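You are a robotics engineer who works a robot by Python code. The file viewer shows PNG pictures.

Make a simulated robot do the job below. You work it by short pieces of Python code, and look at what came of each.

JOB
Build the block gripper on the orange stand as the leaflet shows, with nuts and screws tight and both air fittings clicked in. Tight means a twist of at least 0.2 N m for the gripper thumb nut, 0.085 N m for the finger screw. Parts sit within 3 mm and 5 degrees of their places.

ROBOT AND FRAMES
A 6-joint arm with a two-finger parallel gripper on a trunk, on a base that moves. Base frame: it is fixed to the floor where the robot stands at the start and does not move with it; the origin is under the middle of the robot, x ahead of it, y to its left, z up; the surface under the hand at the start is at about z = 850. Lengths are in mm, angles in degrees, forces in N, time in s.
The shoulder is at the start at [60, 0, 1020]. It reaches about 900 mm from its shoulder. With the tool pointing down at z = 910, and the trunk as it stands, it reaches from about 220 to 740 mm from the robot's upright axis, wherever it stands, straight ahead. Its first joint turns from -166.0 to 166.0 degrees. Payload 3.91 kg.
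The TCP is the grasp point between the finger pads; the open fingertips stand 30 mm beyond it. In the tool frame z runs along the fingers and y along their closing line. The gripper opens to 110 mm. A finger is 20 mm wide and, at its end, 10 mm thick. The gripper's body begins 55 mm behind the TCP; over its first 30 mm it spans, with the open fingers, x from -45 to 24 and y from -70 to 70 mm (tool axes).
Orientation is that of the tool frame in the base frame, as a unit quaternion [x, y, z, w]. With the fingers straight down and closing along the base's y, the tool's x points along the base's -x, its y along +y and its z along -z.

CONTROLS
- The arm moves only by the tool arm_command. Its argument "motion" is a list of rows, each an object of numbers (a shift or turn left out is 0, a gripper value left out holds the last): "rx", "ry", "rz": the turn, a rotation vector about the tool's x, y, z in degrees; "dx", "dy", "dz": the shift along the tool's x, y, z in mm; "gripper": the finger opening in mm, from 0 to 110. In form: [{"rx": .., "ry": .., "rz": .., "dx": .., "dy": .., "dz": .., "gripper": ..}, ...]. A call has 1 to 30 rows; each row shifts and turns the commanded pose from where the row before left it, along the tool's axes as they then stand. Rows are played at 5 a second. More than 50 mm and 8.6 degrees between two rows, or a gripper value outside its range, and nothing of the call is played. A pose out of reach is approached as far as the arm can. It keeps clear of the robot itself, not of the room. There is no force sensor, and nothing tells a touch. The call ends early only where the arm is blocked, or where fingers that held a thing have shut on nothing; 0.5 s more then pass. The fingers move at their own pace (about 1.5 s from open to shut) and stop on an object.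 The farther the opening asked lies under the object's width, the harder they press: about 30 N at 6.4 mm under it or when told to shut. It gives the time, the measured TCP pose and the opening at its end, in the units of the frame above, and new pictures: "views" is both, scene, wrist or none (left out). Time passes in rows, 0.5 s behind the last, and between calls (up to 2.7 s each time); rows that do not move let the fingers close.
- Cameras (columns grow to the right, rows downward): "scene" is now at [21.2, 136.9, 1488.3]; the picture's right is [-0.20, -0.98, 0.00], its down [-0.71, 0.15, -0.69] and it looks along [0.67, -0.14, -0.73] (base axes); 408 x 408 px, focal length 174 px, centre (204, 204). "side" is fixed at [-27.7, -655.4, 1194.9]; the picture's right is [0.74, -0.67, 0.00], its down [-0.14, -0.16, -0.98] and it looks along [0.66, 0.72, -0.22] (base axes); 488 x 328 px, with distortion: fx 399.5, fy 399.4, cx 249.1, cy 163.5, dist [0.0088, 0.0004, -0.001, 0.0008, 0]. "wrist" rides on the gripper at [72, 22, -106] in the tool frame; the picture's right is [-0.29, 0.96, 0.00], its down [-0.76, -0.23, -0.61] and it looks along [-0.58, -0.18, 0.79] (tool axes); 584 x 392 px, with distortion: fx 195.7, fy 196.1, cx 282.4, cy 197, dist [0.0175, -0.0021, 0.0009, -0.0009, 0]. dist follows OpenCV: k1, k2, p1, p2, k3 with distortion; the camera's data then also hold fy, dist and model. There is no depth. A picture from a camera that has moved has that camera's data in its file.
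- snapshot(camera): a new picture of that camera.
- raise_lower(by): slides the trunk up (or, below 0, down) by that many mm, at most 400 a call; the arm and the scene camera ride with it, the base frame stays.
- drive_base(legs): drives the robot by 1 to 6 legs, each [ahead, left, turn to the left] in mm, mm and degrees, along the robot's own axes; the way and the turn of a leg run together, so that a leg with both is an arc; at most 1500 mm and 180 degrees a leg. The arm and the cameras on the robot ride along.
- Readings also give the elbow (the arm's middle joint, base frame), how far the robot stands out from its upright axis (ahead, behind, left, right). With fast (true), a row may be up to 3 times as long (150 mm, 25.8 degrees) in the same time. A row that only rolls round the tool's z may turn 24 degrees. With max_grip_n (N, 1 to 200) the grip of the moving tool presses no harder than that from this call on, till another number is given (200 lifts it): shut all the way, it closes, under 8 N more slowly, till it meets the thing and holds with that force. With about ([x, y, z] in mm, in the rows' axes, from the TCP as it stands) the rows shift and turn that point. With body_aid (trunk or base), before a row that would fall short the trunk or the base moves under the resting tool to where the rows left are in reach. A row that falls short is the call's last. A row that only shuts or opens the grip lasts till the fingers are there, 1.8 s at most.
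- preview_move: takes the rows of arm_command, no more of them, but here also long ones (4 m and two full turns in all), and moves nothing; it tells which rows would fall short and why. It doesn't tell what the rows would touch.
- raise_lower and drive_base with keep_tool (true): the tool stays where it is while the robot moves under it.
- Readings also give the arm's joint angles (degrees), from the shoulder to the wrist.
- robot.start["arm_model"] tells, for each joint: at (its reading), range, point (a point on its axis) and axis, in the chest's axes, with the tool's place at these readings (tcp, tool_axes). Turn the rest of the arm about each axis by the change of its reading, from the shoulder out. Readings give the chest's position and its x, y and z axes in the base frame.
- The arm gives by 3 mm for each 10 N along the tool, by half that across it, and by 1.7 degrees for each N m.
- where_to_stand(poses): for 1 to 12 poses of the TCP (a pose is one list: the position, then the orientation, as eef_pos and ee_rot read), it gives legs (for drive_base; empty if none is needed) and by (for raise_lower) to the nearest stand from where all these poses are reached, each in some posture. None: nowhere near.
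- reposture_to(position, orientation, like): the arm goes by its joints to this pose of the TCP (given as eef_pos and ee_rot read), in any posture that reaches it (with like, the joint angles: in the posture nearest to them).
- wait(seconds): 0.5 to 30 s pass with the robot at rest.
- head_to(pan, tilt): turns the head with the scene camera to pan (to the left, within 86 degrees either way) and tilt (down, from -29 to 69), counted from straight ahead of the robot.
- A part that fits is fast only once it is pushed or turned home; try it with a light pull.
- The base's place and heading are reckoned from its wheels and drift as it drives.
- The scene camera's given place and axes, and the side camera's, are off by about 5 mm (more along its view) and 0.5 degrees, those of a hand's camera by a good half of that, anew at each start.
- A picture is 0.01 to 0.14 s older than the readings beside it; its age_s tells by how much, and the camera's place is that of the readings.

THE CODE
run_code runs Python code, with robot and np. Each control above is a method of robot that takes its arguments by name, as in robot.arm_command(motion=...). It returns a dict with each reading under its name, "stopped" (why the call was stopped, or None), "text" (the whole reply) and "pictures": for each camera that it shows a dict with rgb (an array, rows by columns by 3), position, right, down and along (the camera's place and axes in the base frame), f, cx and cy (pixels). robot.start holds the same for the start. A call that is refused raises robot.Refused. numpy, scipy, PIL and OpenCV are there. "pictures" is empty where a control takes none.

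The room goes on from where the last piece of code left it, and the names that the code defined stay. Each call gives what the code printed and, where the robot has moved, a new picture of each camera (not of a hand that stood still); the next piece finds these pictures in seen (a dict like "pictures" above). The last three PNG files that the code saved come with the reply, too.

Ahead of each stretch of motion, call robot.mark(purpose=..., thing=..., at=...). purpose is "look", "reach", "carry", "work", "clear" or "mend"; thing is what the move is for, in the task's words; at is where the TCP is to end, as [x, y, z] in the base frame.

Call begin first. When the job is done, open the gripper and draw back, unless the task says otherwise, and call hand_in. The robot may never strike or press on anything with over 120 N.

Request:
begin()

```text
The code runs in /workdir/runs/start0.
time_s: 0.0
eef_pos: [403.5, 46.9, 1178.0]
ee_rot: [0.0, 1.0, 0.0, 0.0]
finger_gap: 109.7
joint angles: [-7.7, 6.2, 0.0, 79.0, 0.0, 94.8, 7.7]
elbow: [70.7, 1.8, 1385.1]
trunk travel left (down, up): [-460.0, 130.0]
robot x, y, heading: [-4.2, -0.9, 0.3]
stands out: [449.0, 296.0, 296.0, 296.0]
chest position: [0.1, 1.2, 1020.2]
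chest axes: [[1.0, 0.0, -0.0003], [0.0, 1.0, -0.0005], [0.0003, 0.0005, 1.0]]
head pan, tilt: [-11.7, 46.5]
at 0 s; pictures: scene, wrist, side
```

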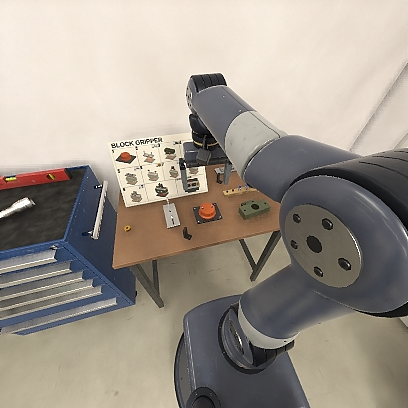

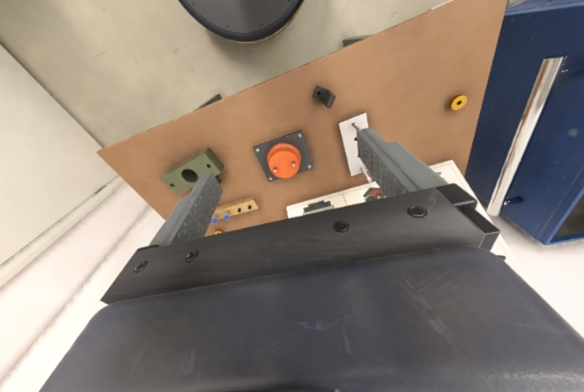

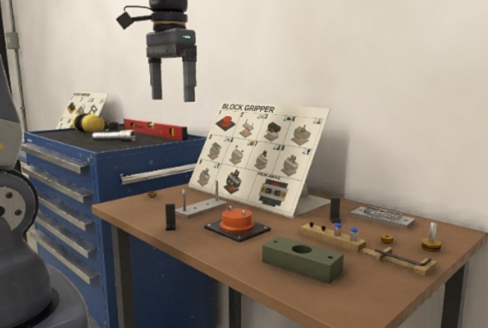

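```python
from PIL import Image
import cv2
print(robot.start.keys())
print(robot.start['text'])
print(robot.start['arm_model'])
def up(img,box,s,name):
    x0,y0,x1,y1=box
    im=Image.fromarray(img[y0:y1,x0:x1]).resize((int((x1-x0)*s),int((y1-y0)*s)),Image.BICUBIC)
    im.save(name)
P=robot.start['pictures']
for k in P: print(k,{a:b for a,b in P[k].items() if a!='rgb'})
up(P['scene']['rgb'],(100,120,290,270),6,'a.png')
up(P['side']['rgb'],(140,90,460,300),4,'b.png')
up(P['wrist']['rgb'],(140,60,500,260),4,'c.png')
```

```text
dict_keys(['stopped', 'text', 'time_s', 'eef_pos', 'ee_rot', 'finger_gap', 'joint angles', 'elbow', 'trunk travel left (down, up)', 'robot x, y, heading', 'stands out', 'chest position', 'chest axes', 'head pan, tilt', 'pictures', 'arm_model'])
time_s: 0.0
eef_pos: [403.5, 46.9, 1178.0]
ee_rot: [0.0, 1.0, 0.0, 0.0]
finger_gap: 109.7
joint angles: [-7.7, 6.2, 0.0, 79.0, 0.0, 94.8, 7.7]
elbow: [70.7, 1.8, 1385.1]
trunk travel left (down, up): [-460.0, 130.0]
robot x, y, heading: [-4.2, -0.9, 0.3]
stands out: [449.0, 296.0, 296.0, 296.0]
chest position: [0.1, 1.2, 1020.2]
chest axes: [[1.0, 0.0, -0.0003], [0.0, 1.0, -0.0005], [0.0003, 0.0005, 1.0]]
head pan, tilt: [-11.7, 46.5]
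{'at': [-7.73, 6.23, 0.0, 79.0, 0.0, 94.77, 7.74], 'range': [[-164.0, 164.0], [-84.0, 118.0], [0.0, 0.0], [2.0, 152.0], [-164.0, 164.0], [-115.0, 115.0], [-172.0, 172.0]], 'point': [[59.8, -0.4, -165.5], [59.7, -0.5, 0.2], [71.4, 1.0, 108.7], [69.2, 0.6, 365.3], [177.8, 15.3, 344.4], [403.5, 46.0, 363.4], [403.5, 46.0, 293.4]], 'axis': [[0.0003, 0.0005, -1.0], [-0.1346, 0.9909, 0.0005], [0.0, 0.0, 0.0], [-0.1346, 0.9909, 0.0005], [0.9875, 0.1341, 0.0835], [-0.1346, 0.9909, 0.0005], [0.0003, 0.0005, -1.0]], 'slides': [False, False, False, False, False, False, False], 'tcp': [403.5, 46.1, 158.4], 'tool_axes': [[-1.0, 0.0, -0.0003], [0.0, 1.0, 0.0005], [0.0003, 0.0005, -1.0]]}
scene {'position': array([  21.2,  136.9, 1488.3]), 'right': array([-2.022e-01, -9.793e-01,  6.000e-04]), 'down': array([-0.7103,  0.1462, -0.6885]), 'along': array([ 0.6742, -0.1396, -0.7252]), 'f': 174.0, 'cx': 204.0, 'cy': 204.0, 'age_s': 0.027}
wrist {'position': array([ 330.5,   68.6, 1283.9]), 'right': array([2.888e-01, 9.574e-01, 6.000e-04]), 'down': array([ 0.7593, -0.2295,  0.609 ]), 'along': array([ 0.5832, -0.1754, -0.7932]), 'f': 195.7, 'cx': 282.4, 'cy': 197.0, 'fy': 196.1, 'dist': array([ 0.0175, -0.0021,  0.0009, -0.0009,  0.    ]), 'model': 'radial', 'age_s': 0.034}
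side {'position': array([ -27.7, -655.4, 1194.9]), 'right': array([ 0.7415, -0.671 ,  0.    ]), 'down': array([-0.1449, -0.1602, -0.9764]), 'along': array([ 0.6551,  0.724 , -0.216 ]), 'f': 399.5, 'cx': 249.1, 'cy': 163.5, 'fy': 399.4, 'dist': array([ 0.0088,  0.0004, -0.001 ,  0.0008,  0.    ]), 'model': 'radial', 'age_s': 0.043}
at 0 s; pictures: a.png, b.png, c.png
```

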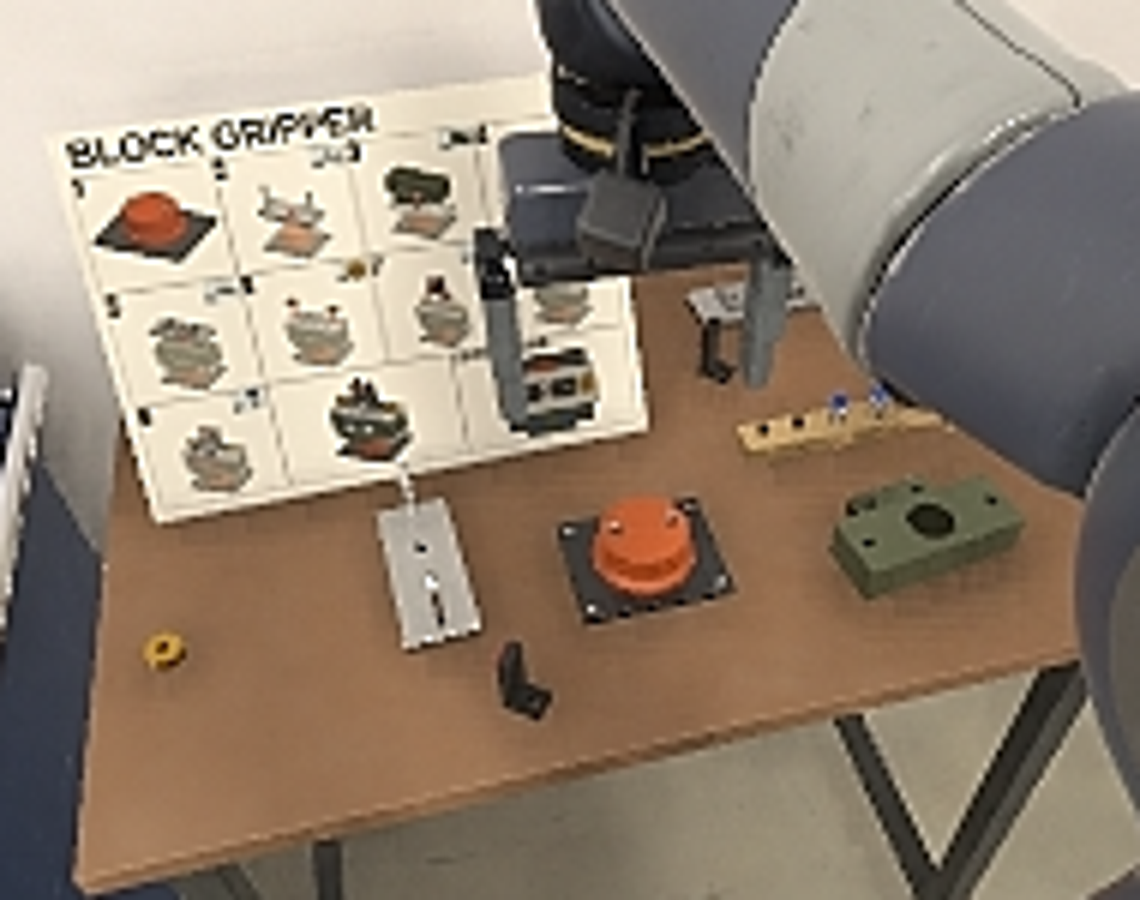

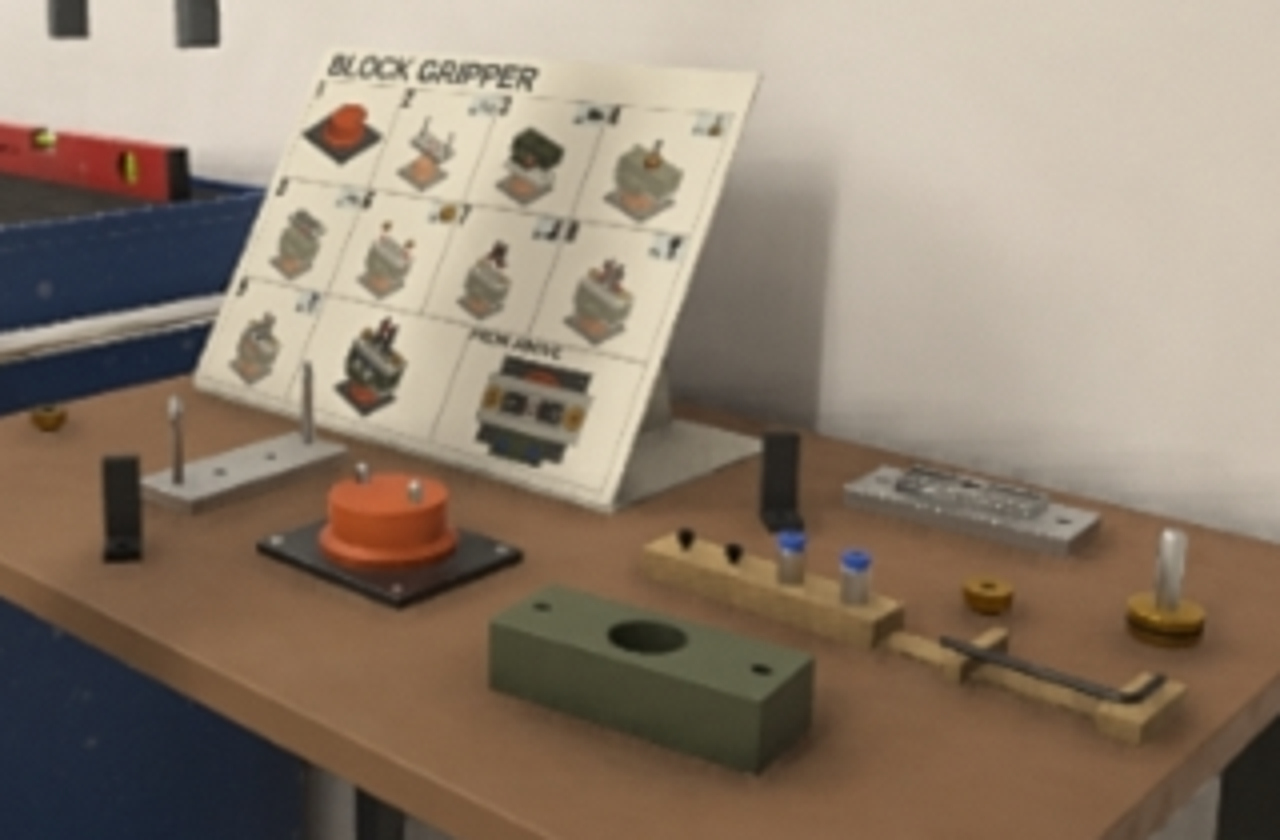

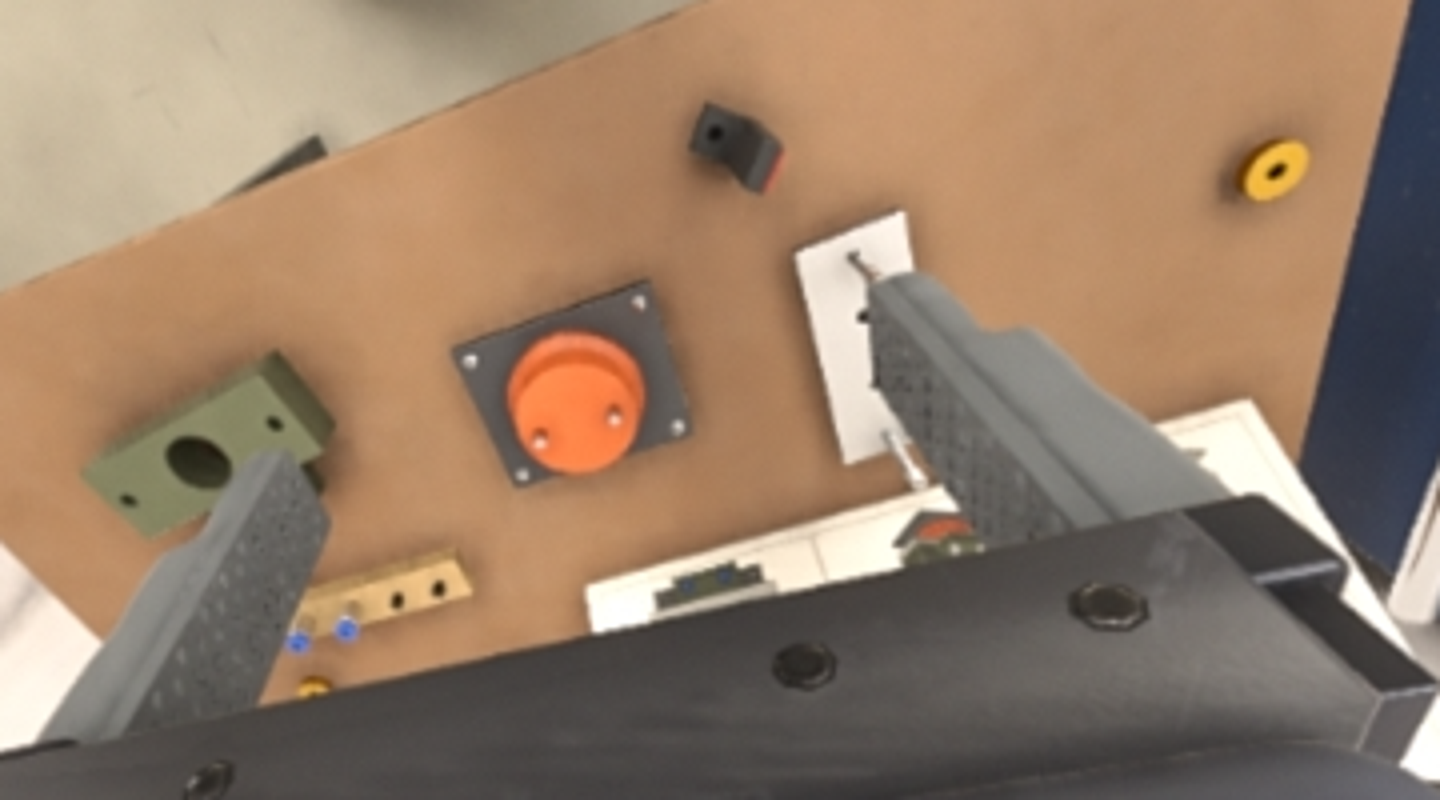

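```python
from scipy.spatial.transform import Rotation as Rot
import pickle, os
def cam_K(c):
    return np.array([[c['f'],0,c['cx']],[0,c.get('fy',c['f']),c['cy']],[0,0,1.]]), np.array(c.get('dist',np.zeros(5)),float)
def cam_R(c):
    R=np.array([c['right'],c['down'],c['along']],float)
    U,S,Vt=np.linalg.svd(R); return U@Vt
def ray(c,u,v):
    K,D=cam_K(c)
    p=cv2.undistortPoints(np.array([[[u,v]]],float),K,D)[0,0]
    d=cam_R(c).T@np.array([p[0],p[1],1]); return d/np.linalg.norm(d)
def bp(c,u,v,z):
    d=ray(c,u,v); o=np.array(c['position'],float); return o+d*(z-o[2])/d[2]
def proj(c,X):
    X=np.atleast_2d(np.array(X,float)); K,D=cam_K(c)
    Xc=(X-np.array(c['position']))@cam_R(c).T
    return cv2.projectPoints(Xc,np.zeros(3),np.zeros(3),K,D)[0][:,0]
def tri(*obs):
    A=np.zeros((3,3));b=np.zeros(3)
    for c,u,v in obs:
        d=ray(c,u,v);M=np.eye(3)-np.outer(d,d);A+=M;b+=M@np.array(c['position'])
    X=np.linalg.solve(A,b)
    return X,[np.round(proj(c,X)[0]-[u,v],1) for c,u,v in obs]
def snap(cam,n=6):
    L=[]
    for i in range(n):
        r=robot.snapshot(camera=cam); c=r['pictures'][cam]; L.append(c['rgb'].astype(float))
    c=dict(c); c['rgb']=np.clip(np.mean(L,0)+.5,0,255).astype(np.uint8); c['rd']={k:v for k,v in r.items() if k!='pictures'}
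    return c
np.set_printoptions(precision=2,suppress=True)
S0=snap('side',10);C0=snap('scene',10);W0=snap('wrist',10)
print(S0['rd'])
def up(img,box,s,name,gamma=1.0,grid=True):
    from PIL import ImageDraw
    x0,y0,x1,y1=[int(b) for b in box]
    x0=max(x0,0);y0=max(y0,0);x1=min(x1,img.shape[1]);y1=min(y1,img.shape[0])
    a=img[y0:y1,x0:x1].astype(float)
    a=cv2.resize(a,None,fx=s,fy=s,interpolation=cv2.INTER_CUBIC).clip(0,255)
    a=(255*(a/255)**gamma).astype(np.uint8)
    im=Image.fromarray(a)
    if grid:
        d=ImageDraw.Draw(im); st=10 if s>=4 else 20
        if s>=10: st=5
        for x in range((x0+st-1)//st*st,x1,st):
            X=(x-x0+.5)*s; d.line([X,0,X,8],fill=(255,255,0)); d.text((X+2,8),str(x),fill=(0,255,255))
        for y in range((y0+st-1)//st*st,y1,st):
            Y=(y-y0+.5)*s; d.line([0,Y,8,Y],fill=(255,255,0)); d.text((10,Y-5),str(y),fill=(0,255,255))
    if name: im.save(name)
    return im
up(S0['rgb'],(180,95,340,225),8,'a.png')
up(S0['rgb'],(250,190,460,295),7,'b.png',0.8)
up(C0['rgb'],(105,128,215,212),12,'c.png')
```

```text
{'stopped': None, 'text': 'taken', 'taken': ''}
at 0 s; pictures: a.png, b.png, c.png
```

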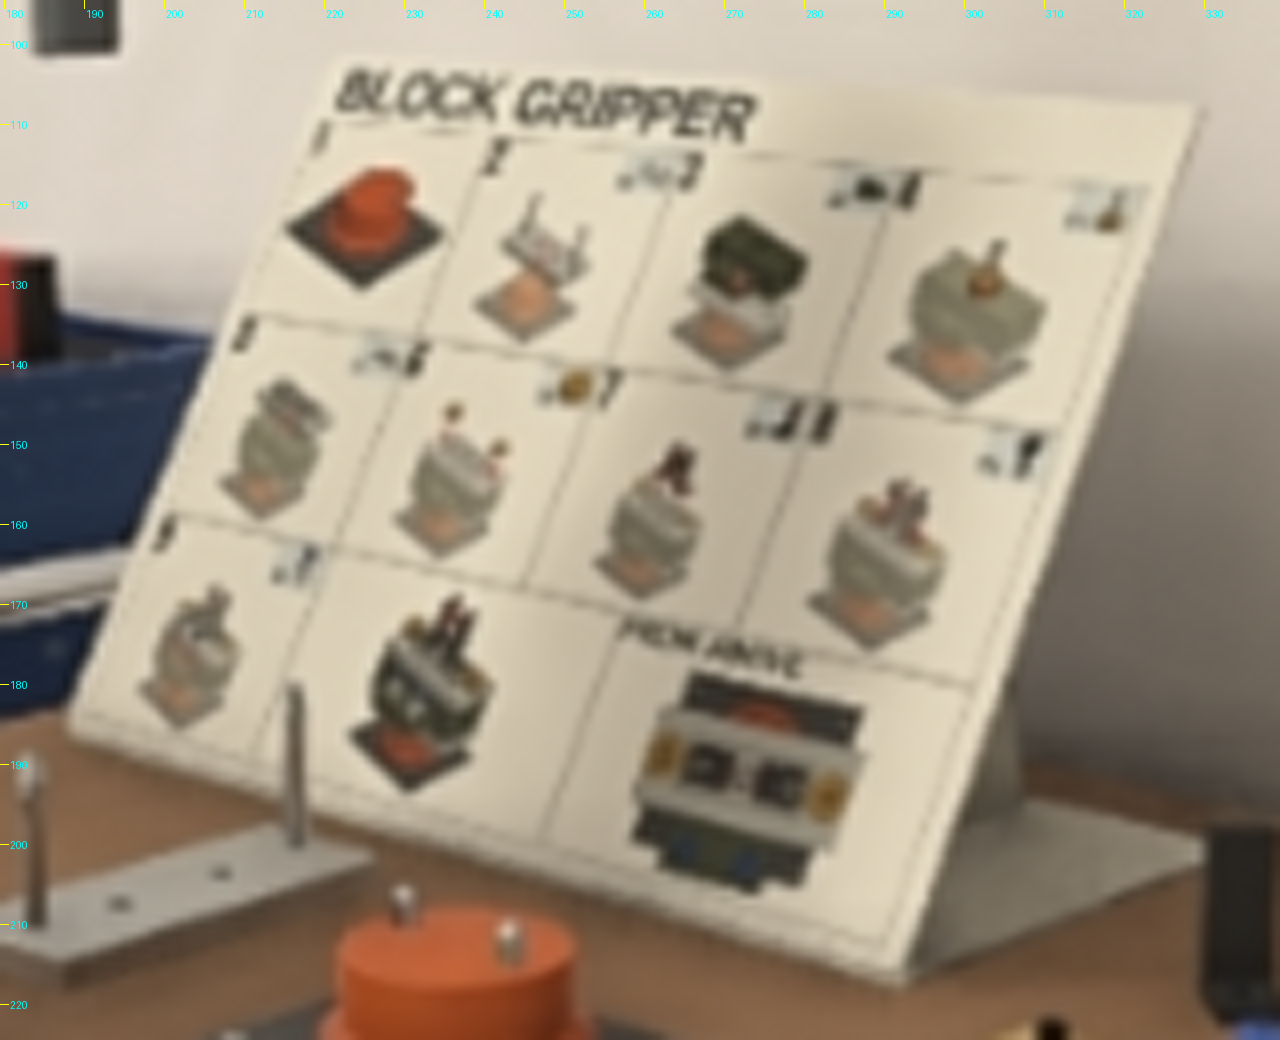

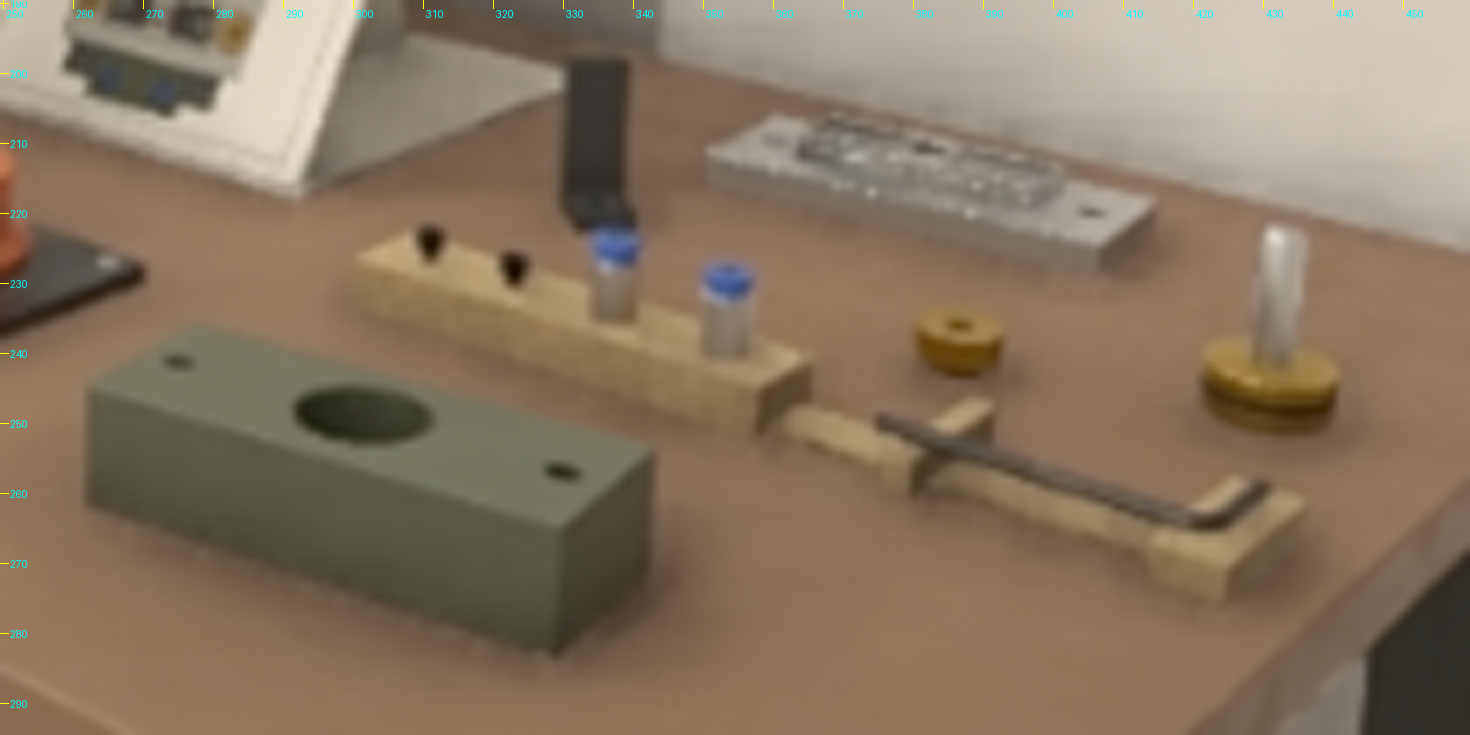

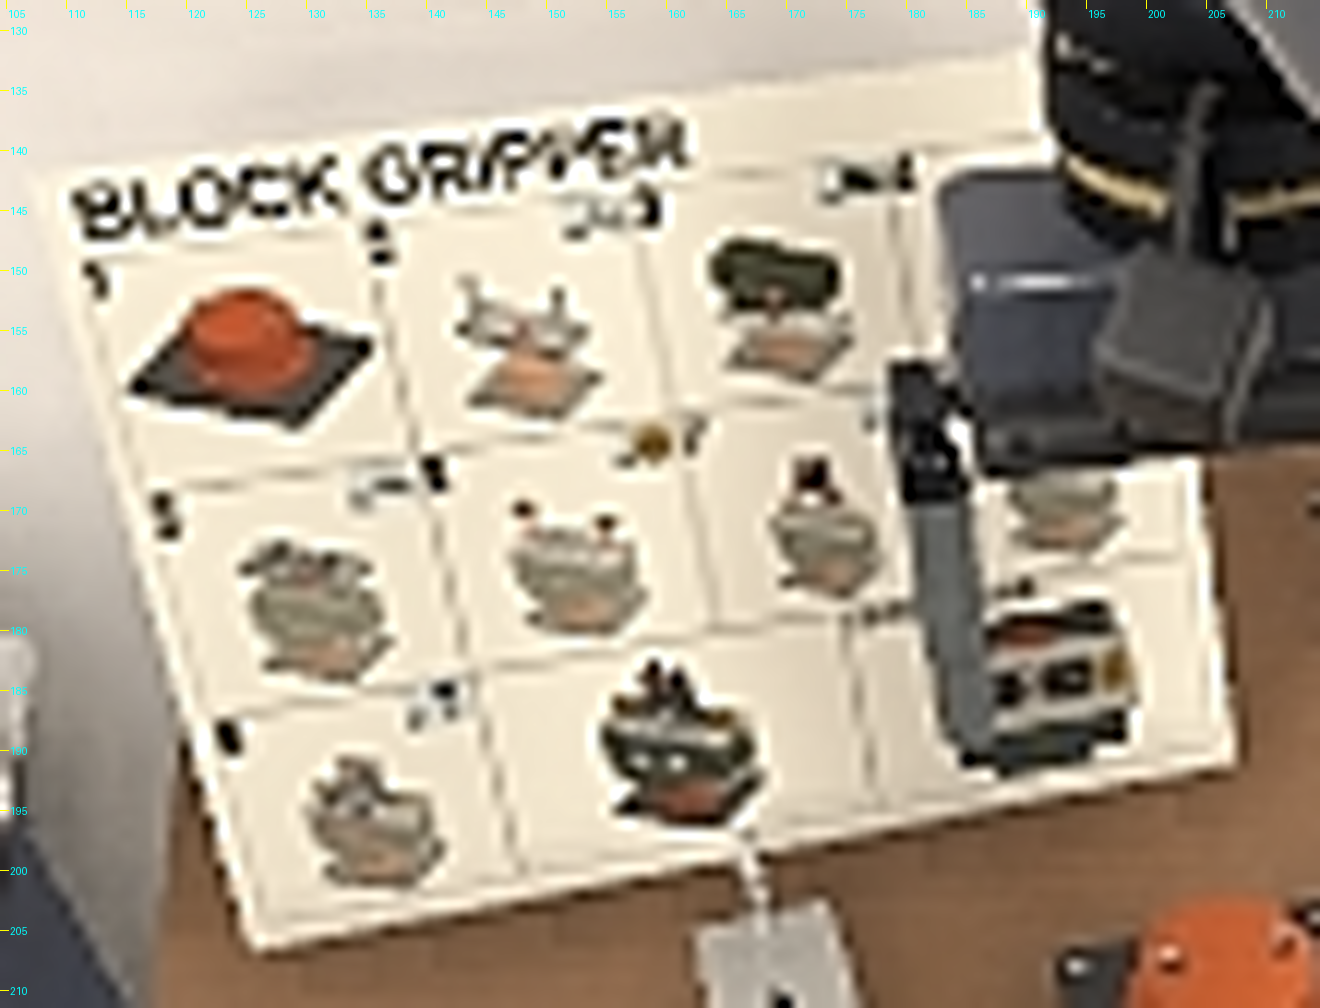

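```python
up(S0['rgb'],(140,170,280,250),10,'a.png',0.8)
up(W0['rgb'],(240,75,390,200),9,'b.png',0.9)
up(C0['rgb'],(150,160,290,250),10,'c.png')
for n,(u,v) in dict(leafBL=(188,186),leafBR=(292,217.5),nutA=(151.5,196),fingA=(170,229),fingB=(335,221),body1=(262,261.5),body2=(328,283),body3=(342.5,271),cov1=(350.5,215.5),cov2=(406,228),cov3=(414,221),nutB=(386.5,241),piston=(431,248),rack1=(300,232),rack2=(358,251.5),rest=(424,275),rest2=(435,264),tableFL=(92,206),tableBR=(488,232)).items():
    print(n,bp(S0,u,v,850))
```

```text
leafBL [651.19 384.99 850.  ]
leafBR [681.01 -30.74 850.  ]
nutA [511.65 365.67 850.  ]
fingA [416.46 106.08 850.  ]
fingB [ 739.94 -116.79  850.  ]
body1 [ 459.4  -153.47  850.  ]
body2 [ 486.94 -286.23  850.  ]
body3 [ 540.98 -277.66  850.  ]
cov1 [ 800.9  -119.56  850.  ]
cov2 [ 823.85 -253.56  850.  ]
cov3 [ 881.42 -244.5   850.  ]
nutB [ 722.45 -261.75  850.  ]
piston [ 757.28 -340.51  850.  ]
rack1 [ 624.11 -105.77  850.  ]
rack2 [ 632.5  -250.43  850.  ]
rest [ 635.31 -382.33  850.  ]
rest2 [ 692.07 -376.87  850.  ]
tableFL [347.57 390.81 850.  ]
tableBR [ 937.02 -387.91  850.  ]
at 0 s; pictures: a.png, b.png, c.png
```

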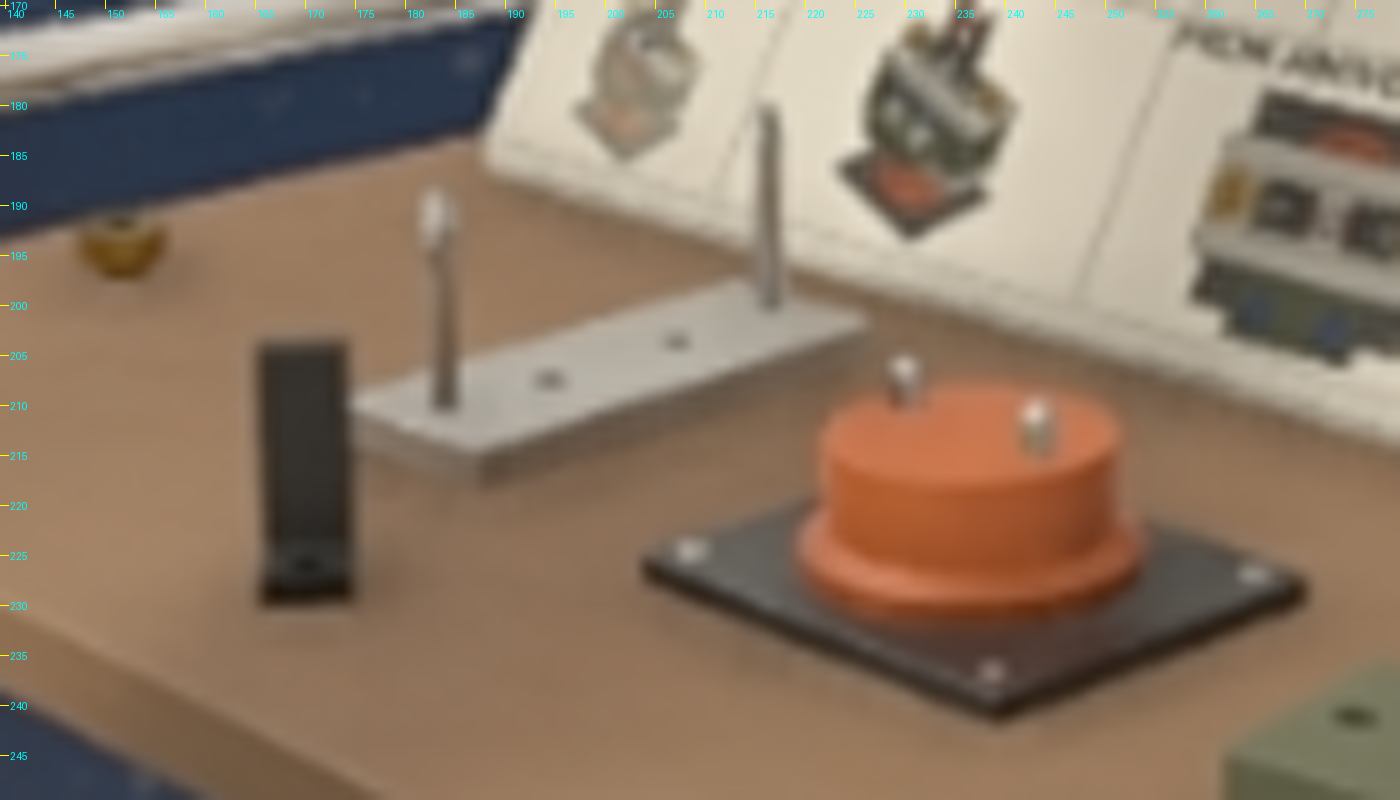

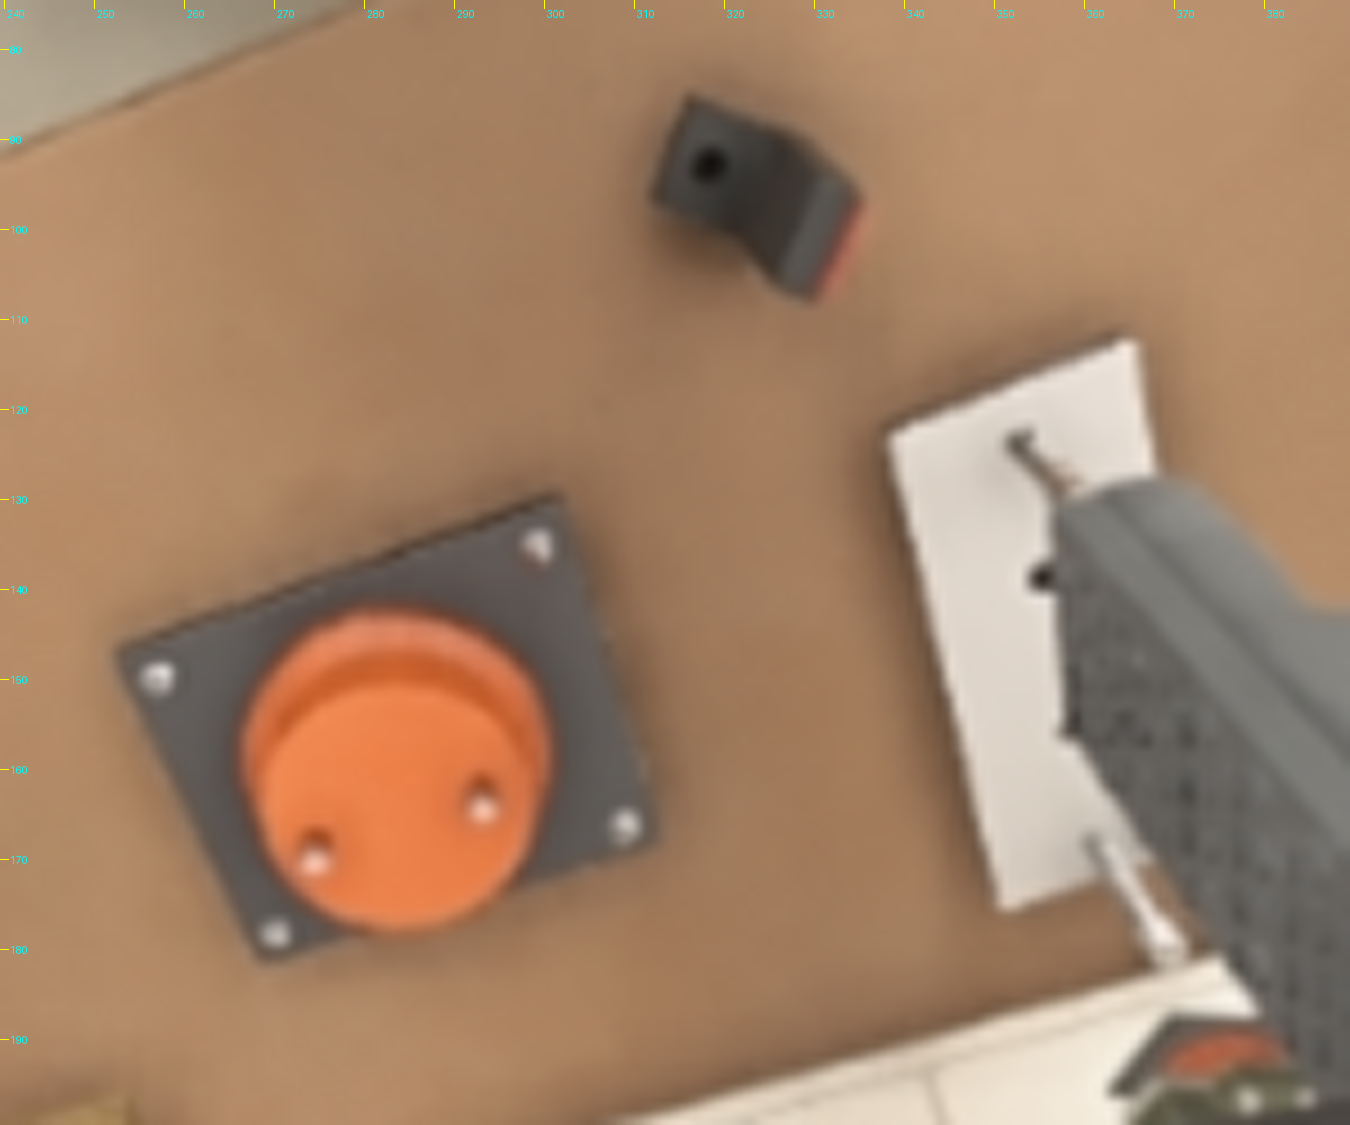

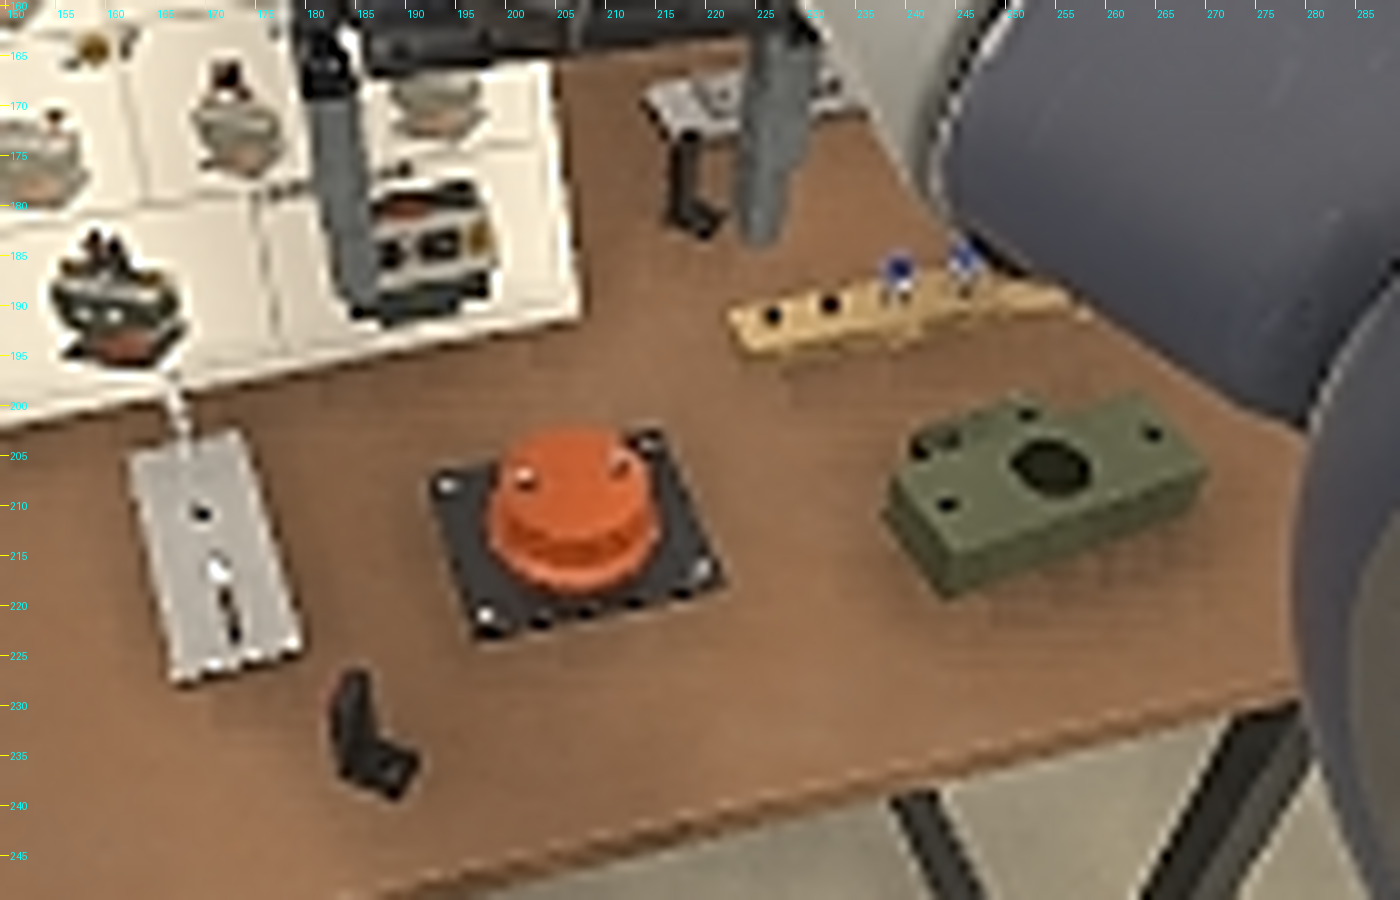

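```python
print('TL',tri((S0,221,101.5),(C0,107,141.5)))
print('BL',tri((S0,188,186),(C0,125.5,206.3)))
print('BR',tri((S0,292,217),(C0,207.3,191.3),(W0,286.5,206.5)))
print('stand screws',tri((S0,208.6,224.5),(C0,198,221),(W0,299.2,135)),tri((S0,238.6,236.5),(C0,219.6,216.4),(W0,257,149.8)),tri((S0,264.9,226.8),(C0,214.3,203.8),(W0,270.2,178.2)))
print('pins',tri((S0,229.9,206.3),(C0,201.6,207),(W0,293.1,164.3)),tri((S0,243.1,210.5),(C0,211.4,205.6),(W0,274.6,170.1)))
print('plate',tri((S0,187.5,214.7),(C0,179.5,223.8),(W0,338.3,122.8)),tri((S0,226,201.5),(C0,173,202.5),(W0,350.7,175.8)))
print('stud',tri((S0,184,210.3),(C0,173,223.5),(W0,352.5,123.5)),tri((S0,216.5,200),(C0,168,204),(W0,361,168)),tri((S0,216.3,180),(C0,166.5,197),(W0,369.3,180.7)))
print('nutA',tri((S0,151.5,192),(C0,127.3,228),(W0,458.5,102.2)))
```

```text
TL (array([ 815.91,  410.64, 1115.02]), [array([ 1.4, -2. ]), array([-0.2,  1.9])])
BL (array([668.95, 401.7 , 848.67]), [array([ 1.7, -1.6]), array([-0.2,  1.5])])
BR (array([691.82, -23.59, 850.3 ]), [array([ 0.8, -1.4]), array([0.6, 1.5]), array([1.3, 1.3])])
stand screws (array([496.02,  62.09, 857.33]), [array([ 0.8, -1.8]), array([0.9, 2. ]), array([1.7, 2.3])]) (array([501.01, -40.22, 858.46]), [array([ 0.9, -2.2]), array([0.8, 2.1]), array([1.7, 2.2])]) (array([584.4 , -36.09, 857.31]), [array([ 0.8, -1.9]), array([0.8, 2. ]), array([1.7, 2.1])])
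pins (array([539.88,  35.68, 898.8 ]), [array([ 0.9, -1.8]), array([1.1, 2. ]), array([2.3, 1.9])]) (array([540.99,  -9.11, 899.14]), [array([ 0.7, -1.6]), array([0.8, 1.7]), array([1.7, 1.7])])
plate (array([494.14, 146.91, 859.76]), [array([ 0.8, -1.8]), array([0.7, 2.3]), array([1.3, 2.8])]) (array([632.83, 163.49, 859.97]), [array([ 1.4, -1.6]), array([0.8, 1.9]), array([2. , 1.3])])
stud (array([502.48, 175.23, 861.29]), [array([ 0.9, -1.5]), array([0.6, 2. ]), array([1.2, 2.2])]) (array([619.25, 188.46, 862.64]), [array([ 1.4, -2. ]), array([0.8, 2.8]), array([2. , 2.6])]) (array([618.1 , 188.38, 917.81]), [array([ 0.9, -1.2]), array([0.6, 1.9]), array([1.7, 1.9])])
nutA (array([519.57, 374.24, 862.45]), [array([ 0.8, -1.2]), array([0. , 1.7]), array([-0.3,  1.9])])
at 0 s; pictures: none, as the robot has not moved
```

```python
from scipy.spatial.transform import Slerp
R0=Rot.from_quat([0,1,0,0])
def ori(yaw=0,pitch=0):
    # yaw about base z; pitch>0 tips the fingers forward (+x before yaw)
    return Rot.from_euler('z',yaw,degrees=True)*Rot.from_euler('y',-pitch,degrees=True)*R0
class St: pass
st=St(); st.p=np.array(robot.start['eef_pos'],float); st.R=Rot.from_quat(robot.start['ee_rot']); st.g=110.; st.last=robot.start
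def rows_from(poses,p=None,R=None):
    p=st.p if p is None else p; R=st.R if R is None else R
    rows=[]
    for q,Q,g in poses:
        d=R.inv().apply(np.array(q,float)-p); rv=(R.inv()*Q).as_rotvec(degrees=True)
        r=dict(dx=d[0],dy=d[1],dz=d[2],rx=rv[0],ry=rv[1],rz=rv[2])
        if g is not None: r['gripper']=g
        rows.append({k:float(v) for k,v in r.items()}); p=np.array(q,float);R=Q
    return rows
def path(wps,v=35,w=8,blend=True,ease=True):
    # wps: list of (pos,Rot,grip or None); flowing path through them
    P=[st.p]+[np.array(a[0],float) for a in wps]; Rs=[st.R]+[a[1] for a in wps]
    G=[st.g]
    for a in wps: G.append(G[-1] if (len(a)<3 or a[2] is None) else a[2])
    T=[0]
    for i in range(1,len(P)):
        T.append(T[-1]+max(np.linalg.norm(P[i]-P[i-1])/v,np.degrees((Rs[i-1].inv()*Rs[i]).magnitude())/w,1e-3))
    L=T[-1]
    if ease and L>1.5:
        n=int(np.ceil(L+1.1)); sp=np.ones(n); sp[0]=.5; sp[-1]=.4
    else:
        n=int(np.ceil(L-1e-6)); n=max(n,1); sp=np.ones(n)
    ts=np.minimum(np.cumsum(sp)/sp.sum()*L,L)
    sl=Slerp(T,Rot.concatenate(Rs)); P=np.array(P); out=[]
    chg=any(abs(g-G[0])>1e-6 for g in G)
    for t in ts:
        out.append((np.array([np.interp(t,T,P[:,k]) for k in range(3)]),sl(t),float(np.interp(t,T,G)) if chg else None))
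    return out
def report(r):
    e=np.array(r['eef_pos'])-st.p; er=(Rot.from_quat(r['ee_rot'])*st.R.inv()).as_rotvec(degrees=True)
    print('t',r['time_s'],'pos',r['eef_pos'],'err',e,'rot err',er,'gap',r['finger_gap'],'J',r['joint angles'],'STOP' if r['stopped'] else '',r['stopped'] or '')
def play(poses,quiet=False,**kw):
    for i in range(0,len(poses),30):
        ch=poses[i:i+30]
        r=robot.arm_command(motion=rows_from(ch),**kw)
        st.p=np.array(ch[-1][0],float); st.R=ch[-1][1]
        for c in ch:
            if c[2] is not None: st.g=c[2]
        st.last=r
        if r['stopped']:
            report(r); print(r['text']); st.p=np.array(r['eef_pos'],float); st.R=Rot.from_quat(r['ee_rot']); raise RuntimeError('stopped')
    if not quiet: report(r)
    return r
def go(wps,v=35,w=8,quiet=False,**kw): return play(path(wps,v,w),quiet,**kw)
def grip(g,n=None,**kw):
    if n: kw['max_grip_n']=n
    return play([(st.p,st.R,g)],**kw)
def prev(wps): 
    r=robot.preview_move(motion=rows_from([(a[0],a[1],None) for a in wps])); print(r['text'])
V={}
def look(name,n=6):
    c=snap('wrist',n); c['tp']=np.array(st.last['eef_pos'],float); c['tR']=Rot.from_quat(st.last['ee_rot']); c['gap']=st.last['finger_gap']; V[name]=c; return c
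W0['tp']=np.array(robot.start['eef_pos']);W0['tR']=Rot.from_quat(robot.start['ee_rot']);W0['gap']=109.7;V['w0']=W0
print(robot.start['ee_rot'])
tgt=([632,165,1045],ori(3,40))
prev([tgt])
robot.mark(purpose='look',thing='leaflet',at=[632,165,1045])
r=go([tgt]); print(r['text'])
c=look('leaf1')
up(c['rgb'],(90,0,520,280),3.5,'a.png')
```

```text
[0.0, 1.0, 0.0, 0.0]
every row is in reach
t 3.0 pos [634.8, 164.0, 1044.1] err [ 2.8 -1.  -0.9] rot err [-0.05 -0.03  0.15] gap 109.7 J [-19.3, 31.4, 0.0, 78.9, -19.4, 32.4, 29.1]  
time_s: 3.0
eef_pos: [634.8, 164.0, 1044.1]
ee_rot: [-0.026, 0.939, 0.009, 0.342]
finger_gap: 109.7
joint angles: [-19.3, 31.4, 0.0, 78.9, -19.4, 32.4, 29.1]
elbow: [218.8, 55.5, 1346.7]
joints allow a turn about the tool's z of: [140.0, -200.0]
trunk travel left (down, up): [-460.0, 130.0]
robot x, y, heading: [-4.2, -0.9, 0.3]
stands out: [664.0, 296.0, 296.0, 296.0]
chest position: [0.5, 1.5, 1020.2]
chest axes: [[1.0, 0.0, -0.0007], [0.0, 1.0, -0.0008], [0.0007, 0.0008, 1.0]]
head pan, tilt: [-11.7, 46.5]
at 3 s; pictures: scene, wrist, side, a.png
```

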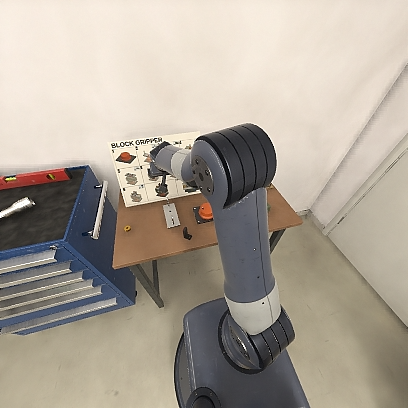

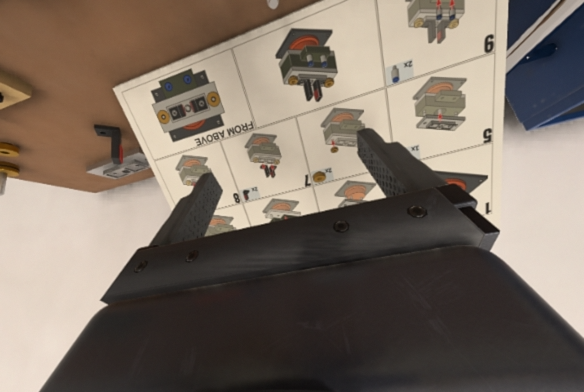

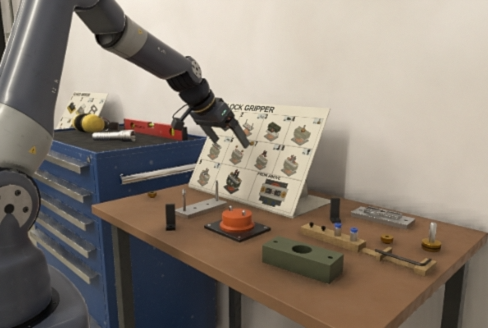

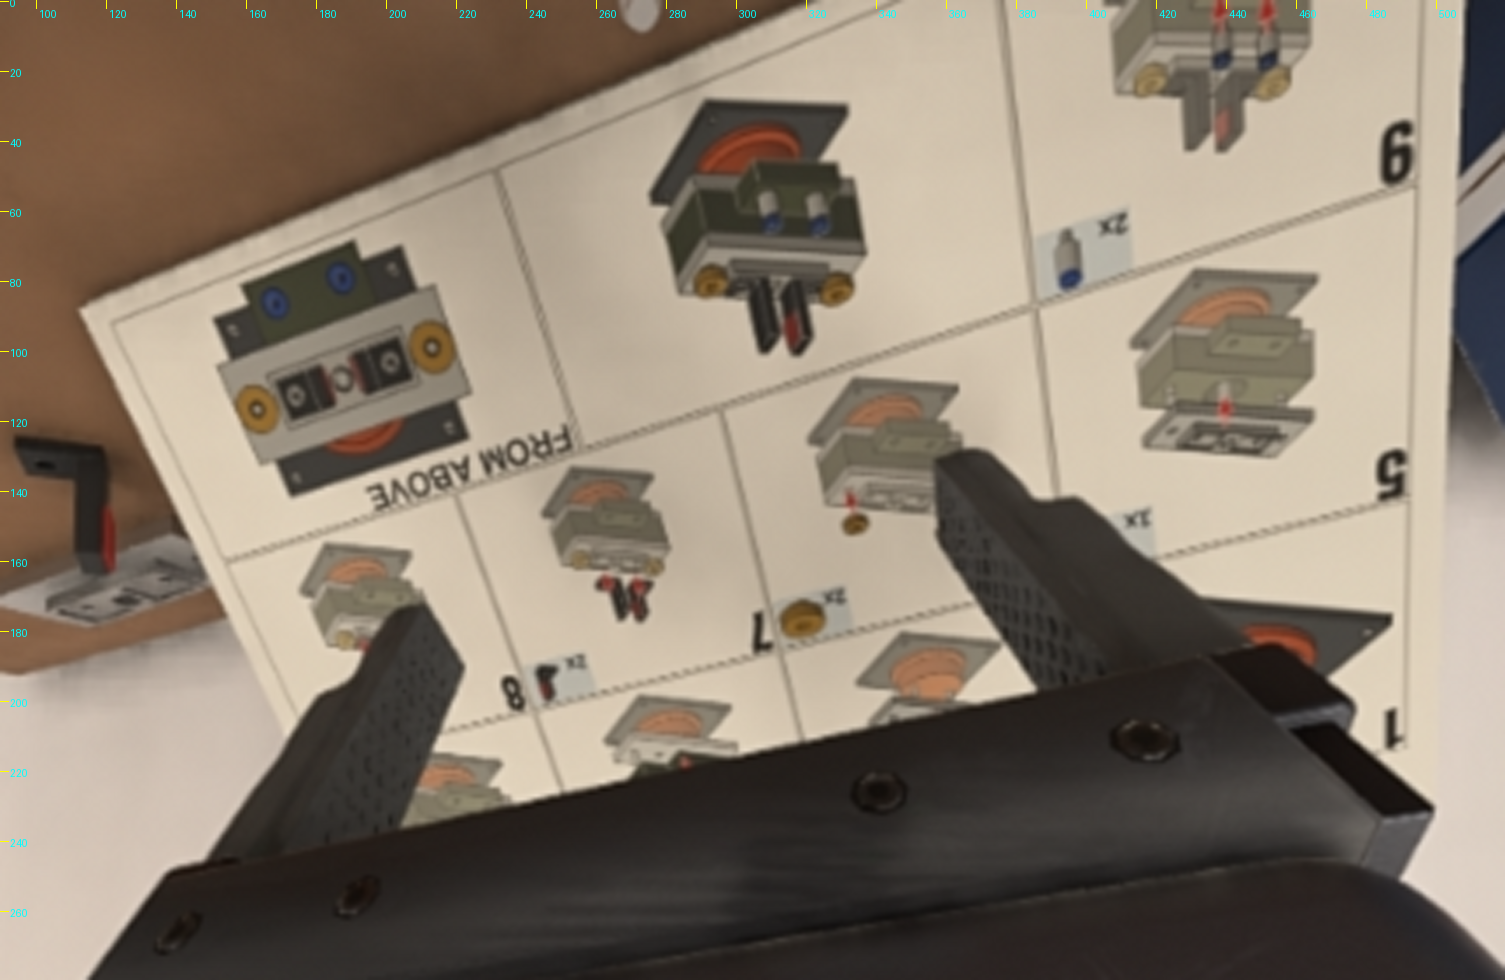

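```python
def rect(c,O,U,Vv,w,h,s,gamma=1.0):
    xs,ys=np.meshgrid(np.arange(int(w*s))/s,np.arange(int(h*s))/s)
    X=np.array(O)[None,None]+xs[...,None]*np.array(U)+ys[...,None]*np.array(Vv)
    K,D=cam_K(c); Xc=(X-np.array(c['position']))@cam_R(c).T
    x=Xc[...,0]/Xc[...,2];y=Xc[...,1]/Xc[...,2];r2=x*x+y*y;k=1+D[0]*r2+D[1]*r2*r2
    xd=x*k+2*D[2]*x*y+D[3]*(r2+2*x*x); yd=y*k+D[2]*(r2+2*y*y)+2*D[3]*x*y
    a=cv2.remap(c['rgb'],(K[0,0]*xd+K[0,2]).astype(np.float32),(K[1,1]*yd+K[1,2]).astype(np.float32),cv2.INTER_CUBIC)
    return (255*(a/255.)**gamma).astype(np.uint8)
BL=np.array([665,398,850.]);BR=np.array([690,-25,850.]);TL=np.array([812,405,1115.])
U=(BR-BL)/np.linalg.norm(BR-BL);Vv=(BL-TL)/np.linalg.norm(BL-TL)
Image.fromarray(rect(V['leaf1'],TL+Vv*70,U,Vv,425,240,3.6,0.8)).save('a.png')
Image.fromarray(rect(V['leaf1'],TL+Vv*195+U*130,U,Vv,290,110,5.4,0.8)).save('b.png')
Image.fromarray(rect(S0,TL-Vv*10,U,Vv,435,240,3.6,0.8)).save('c.png')
```

```text
at 3 s; pictures: a.png, b.png, c.png
```

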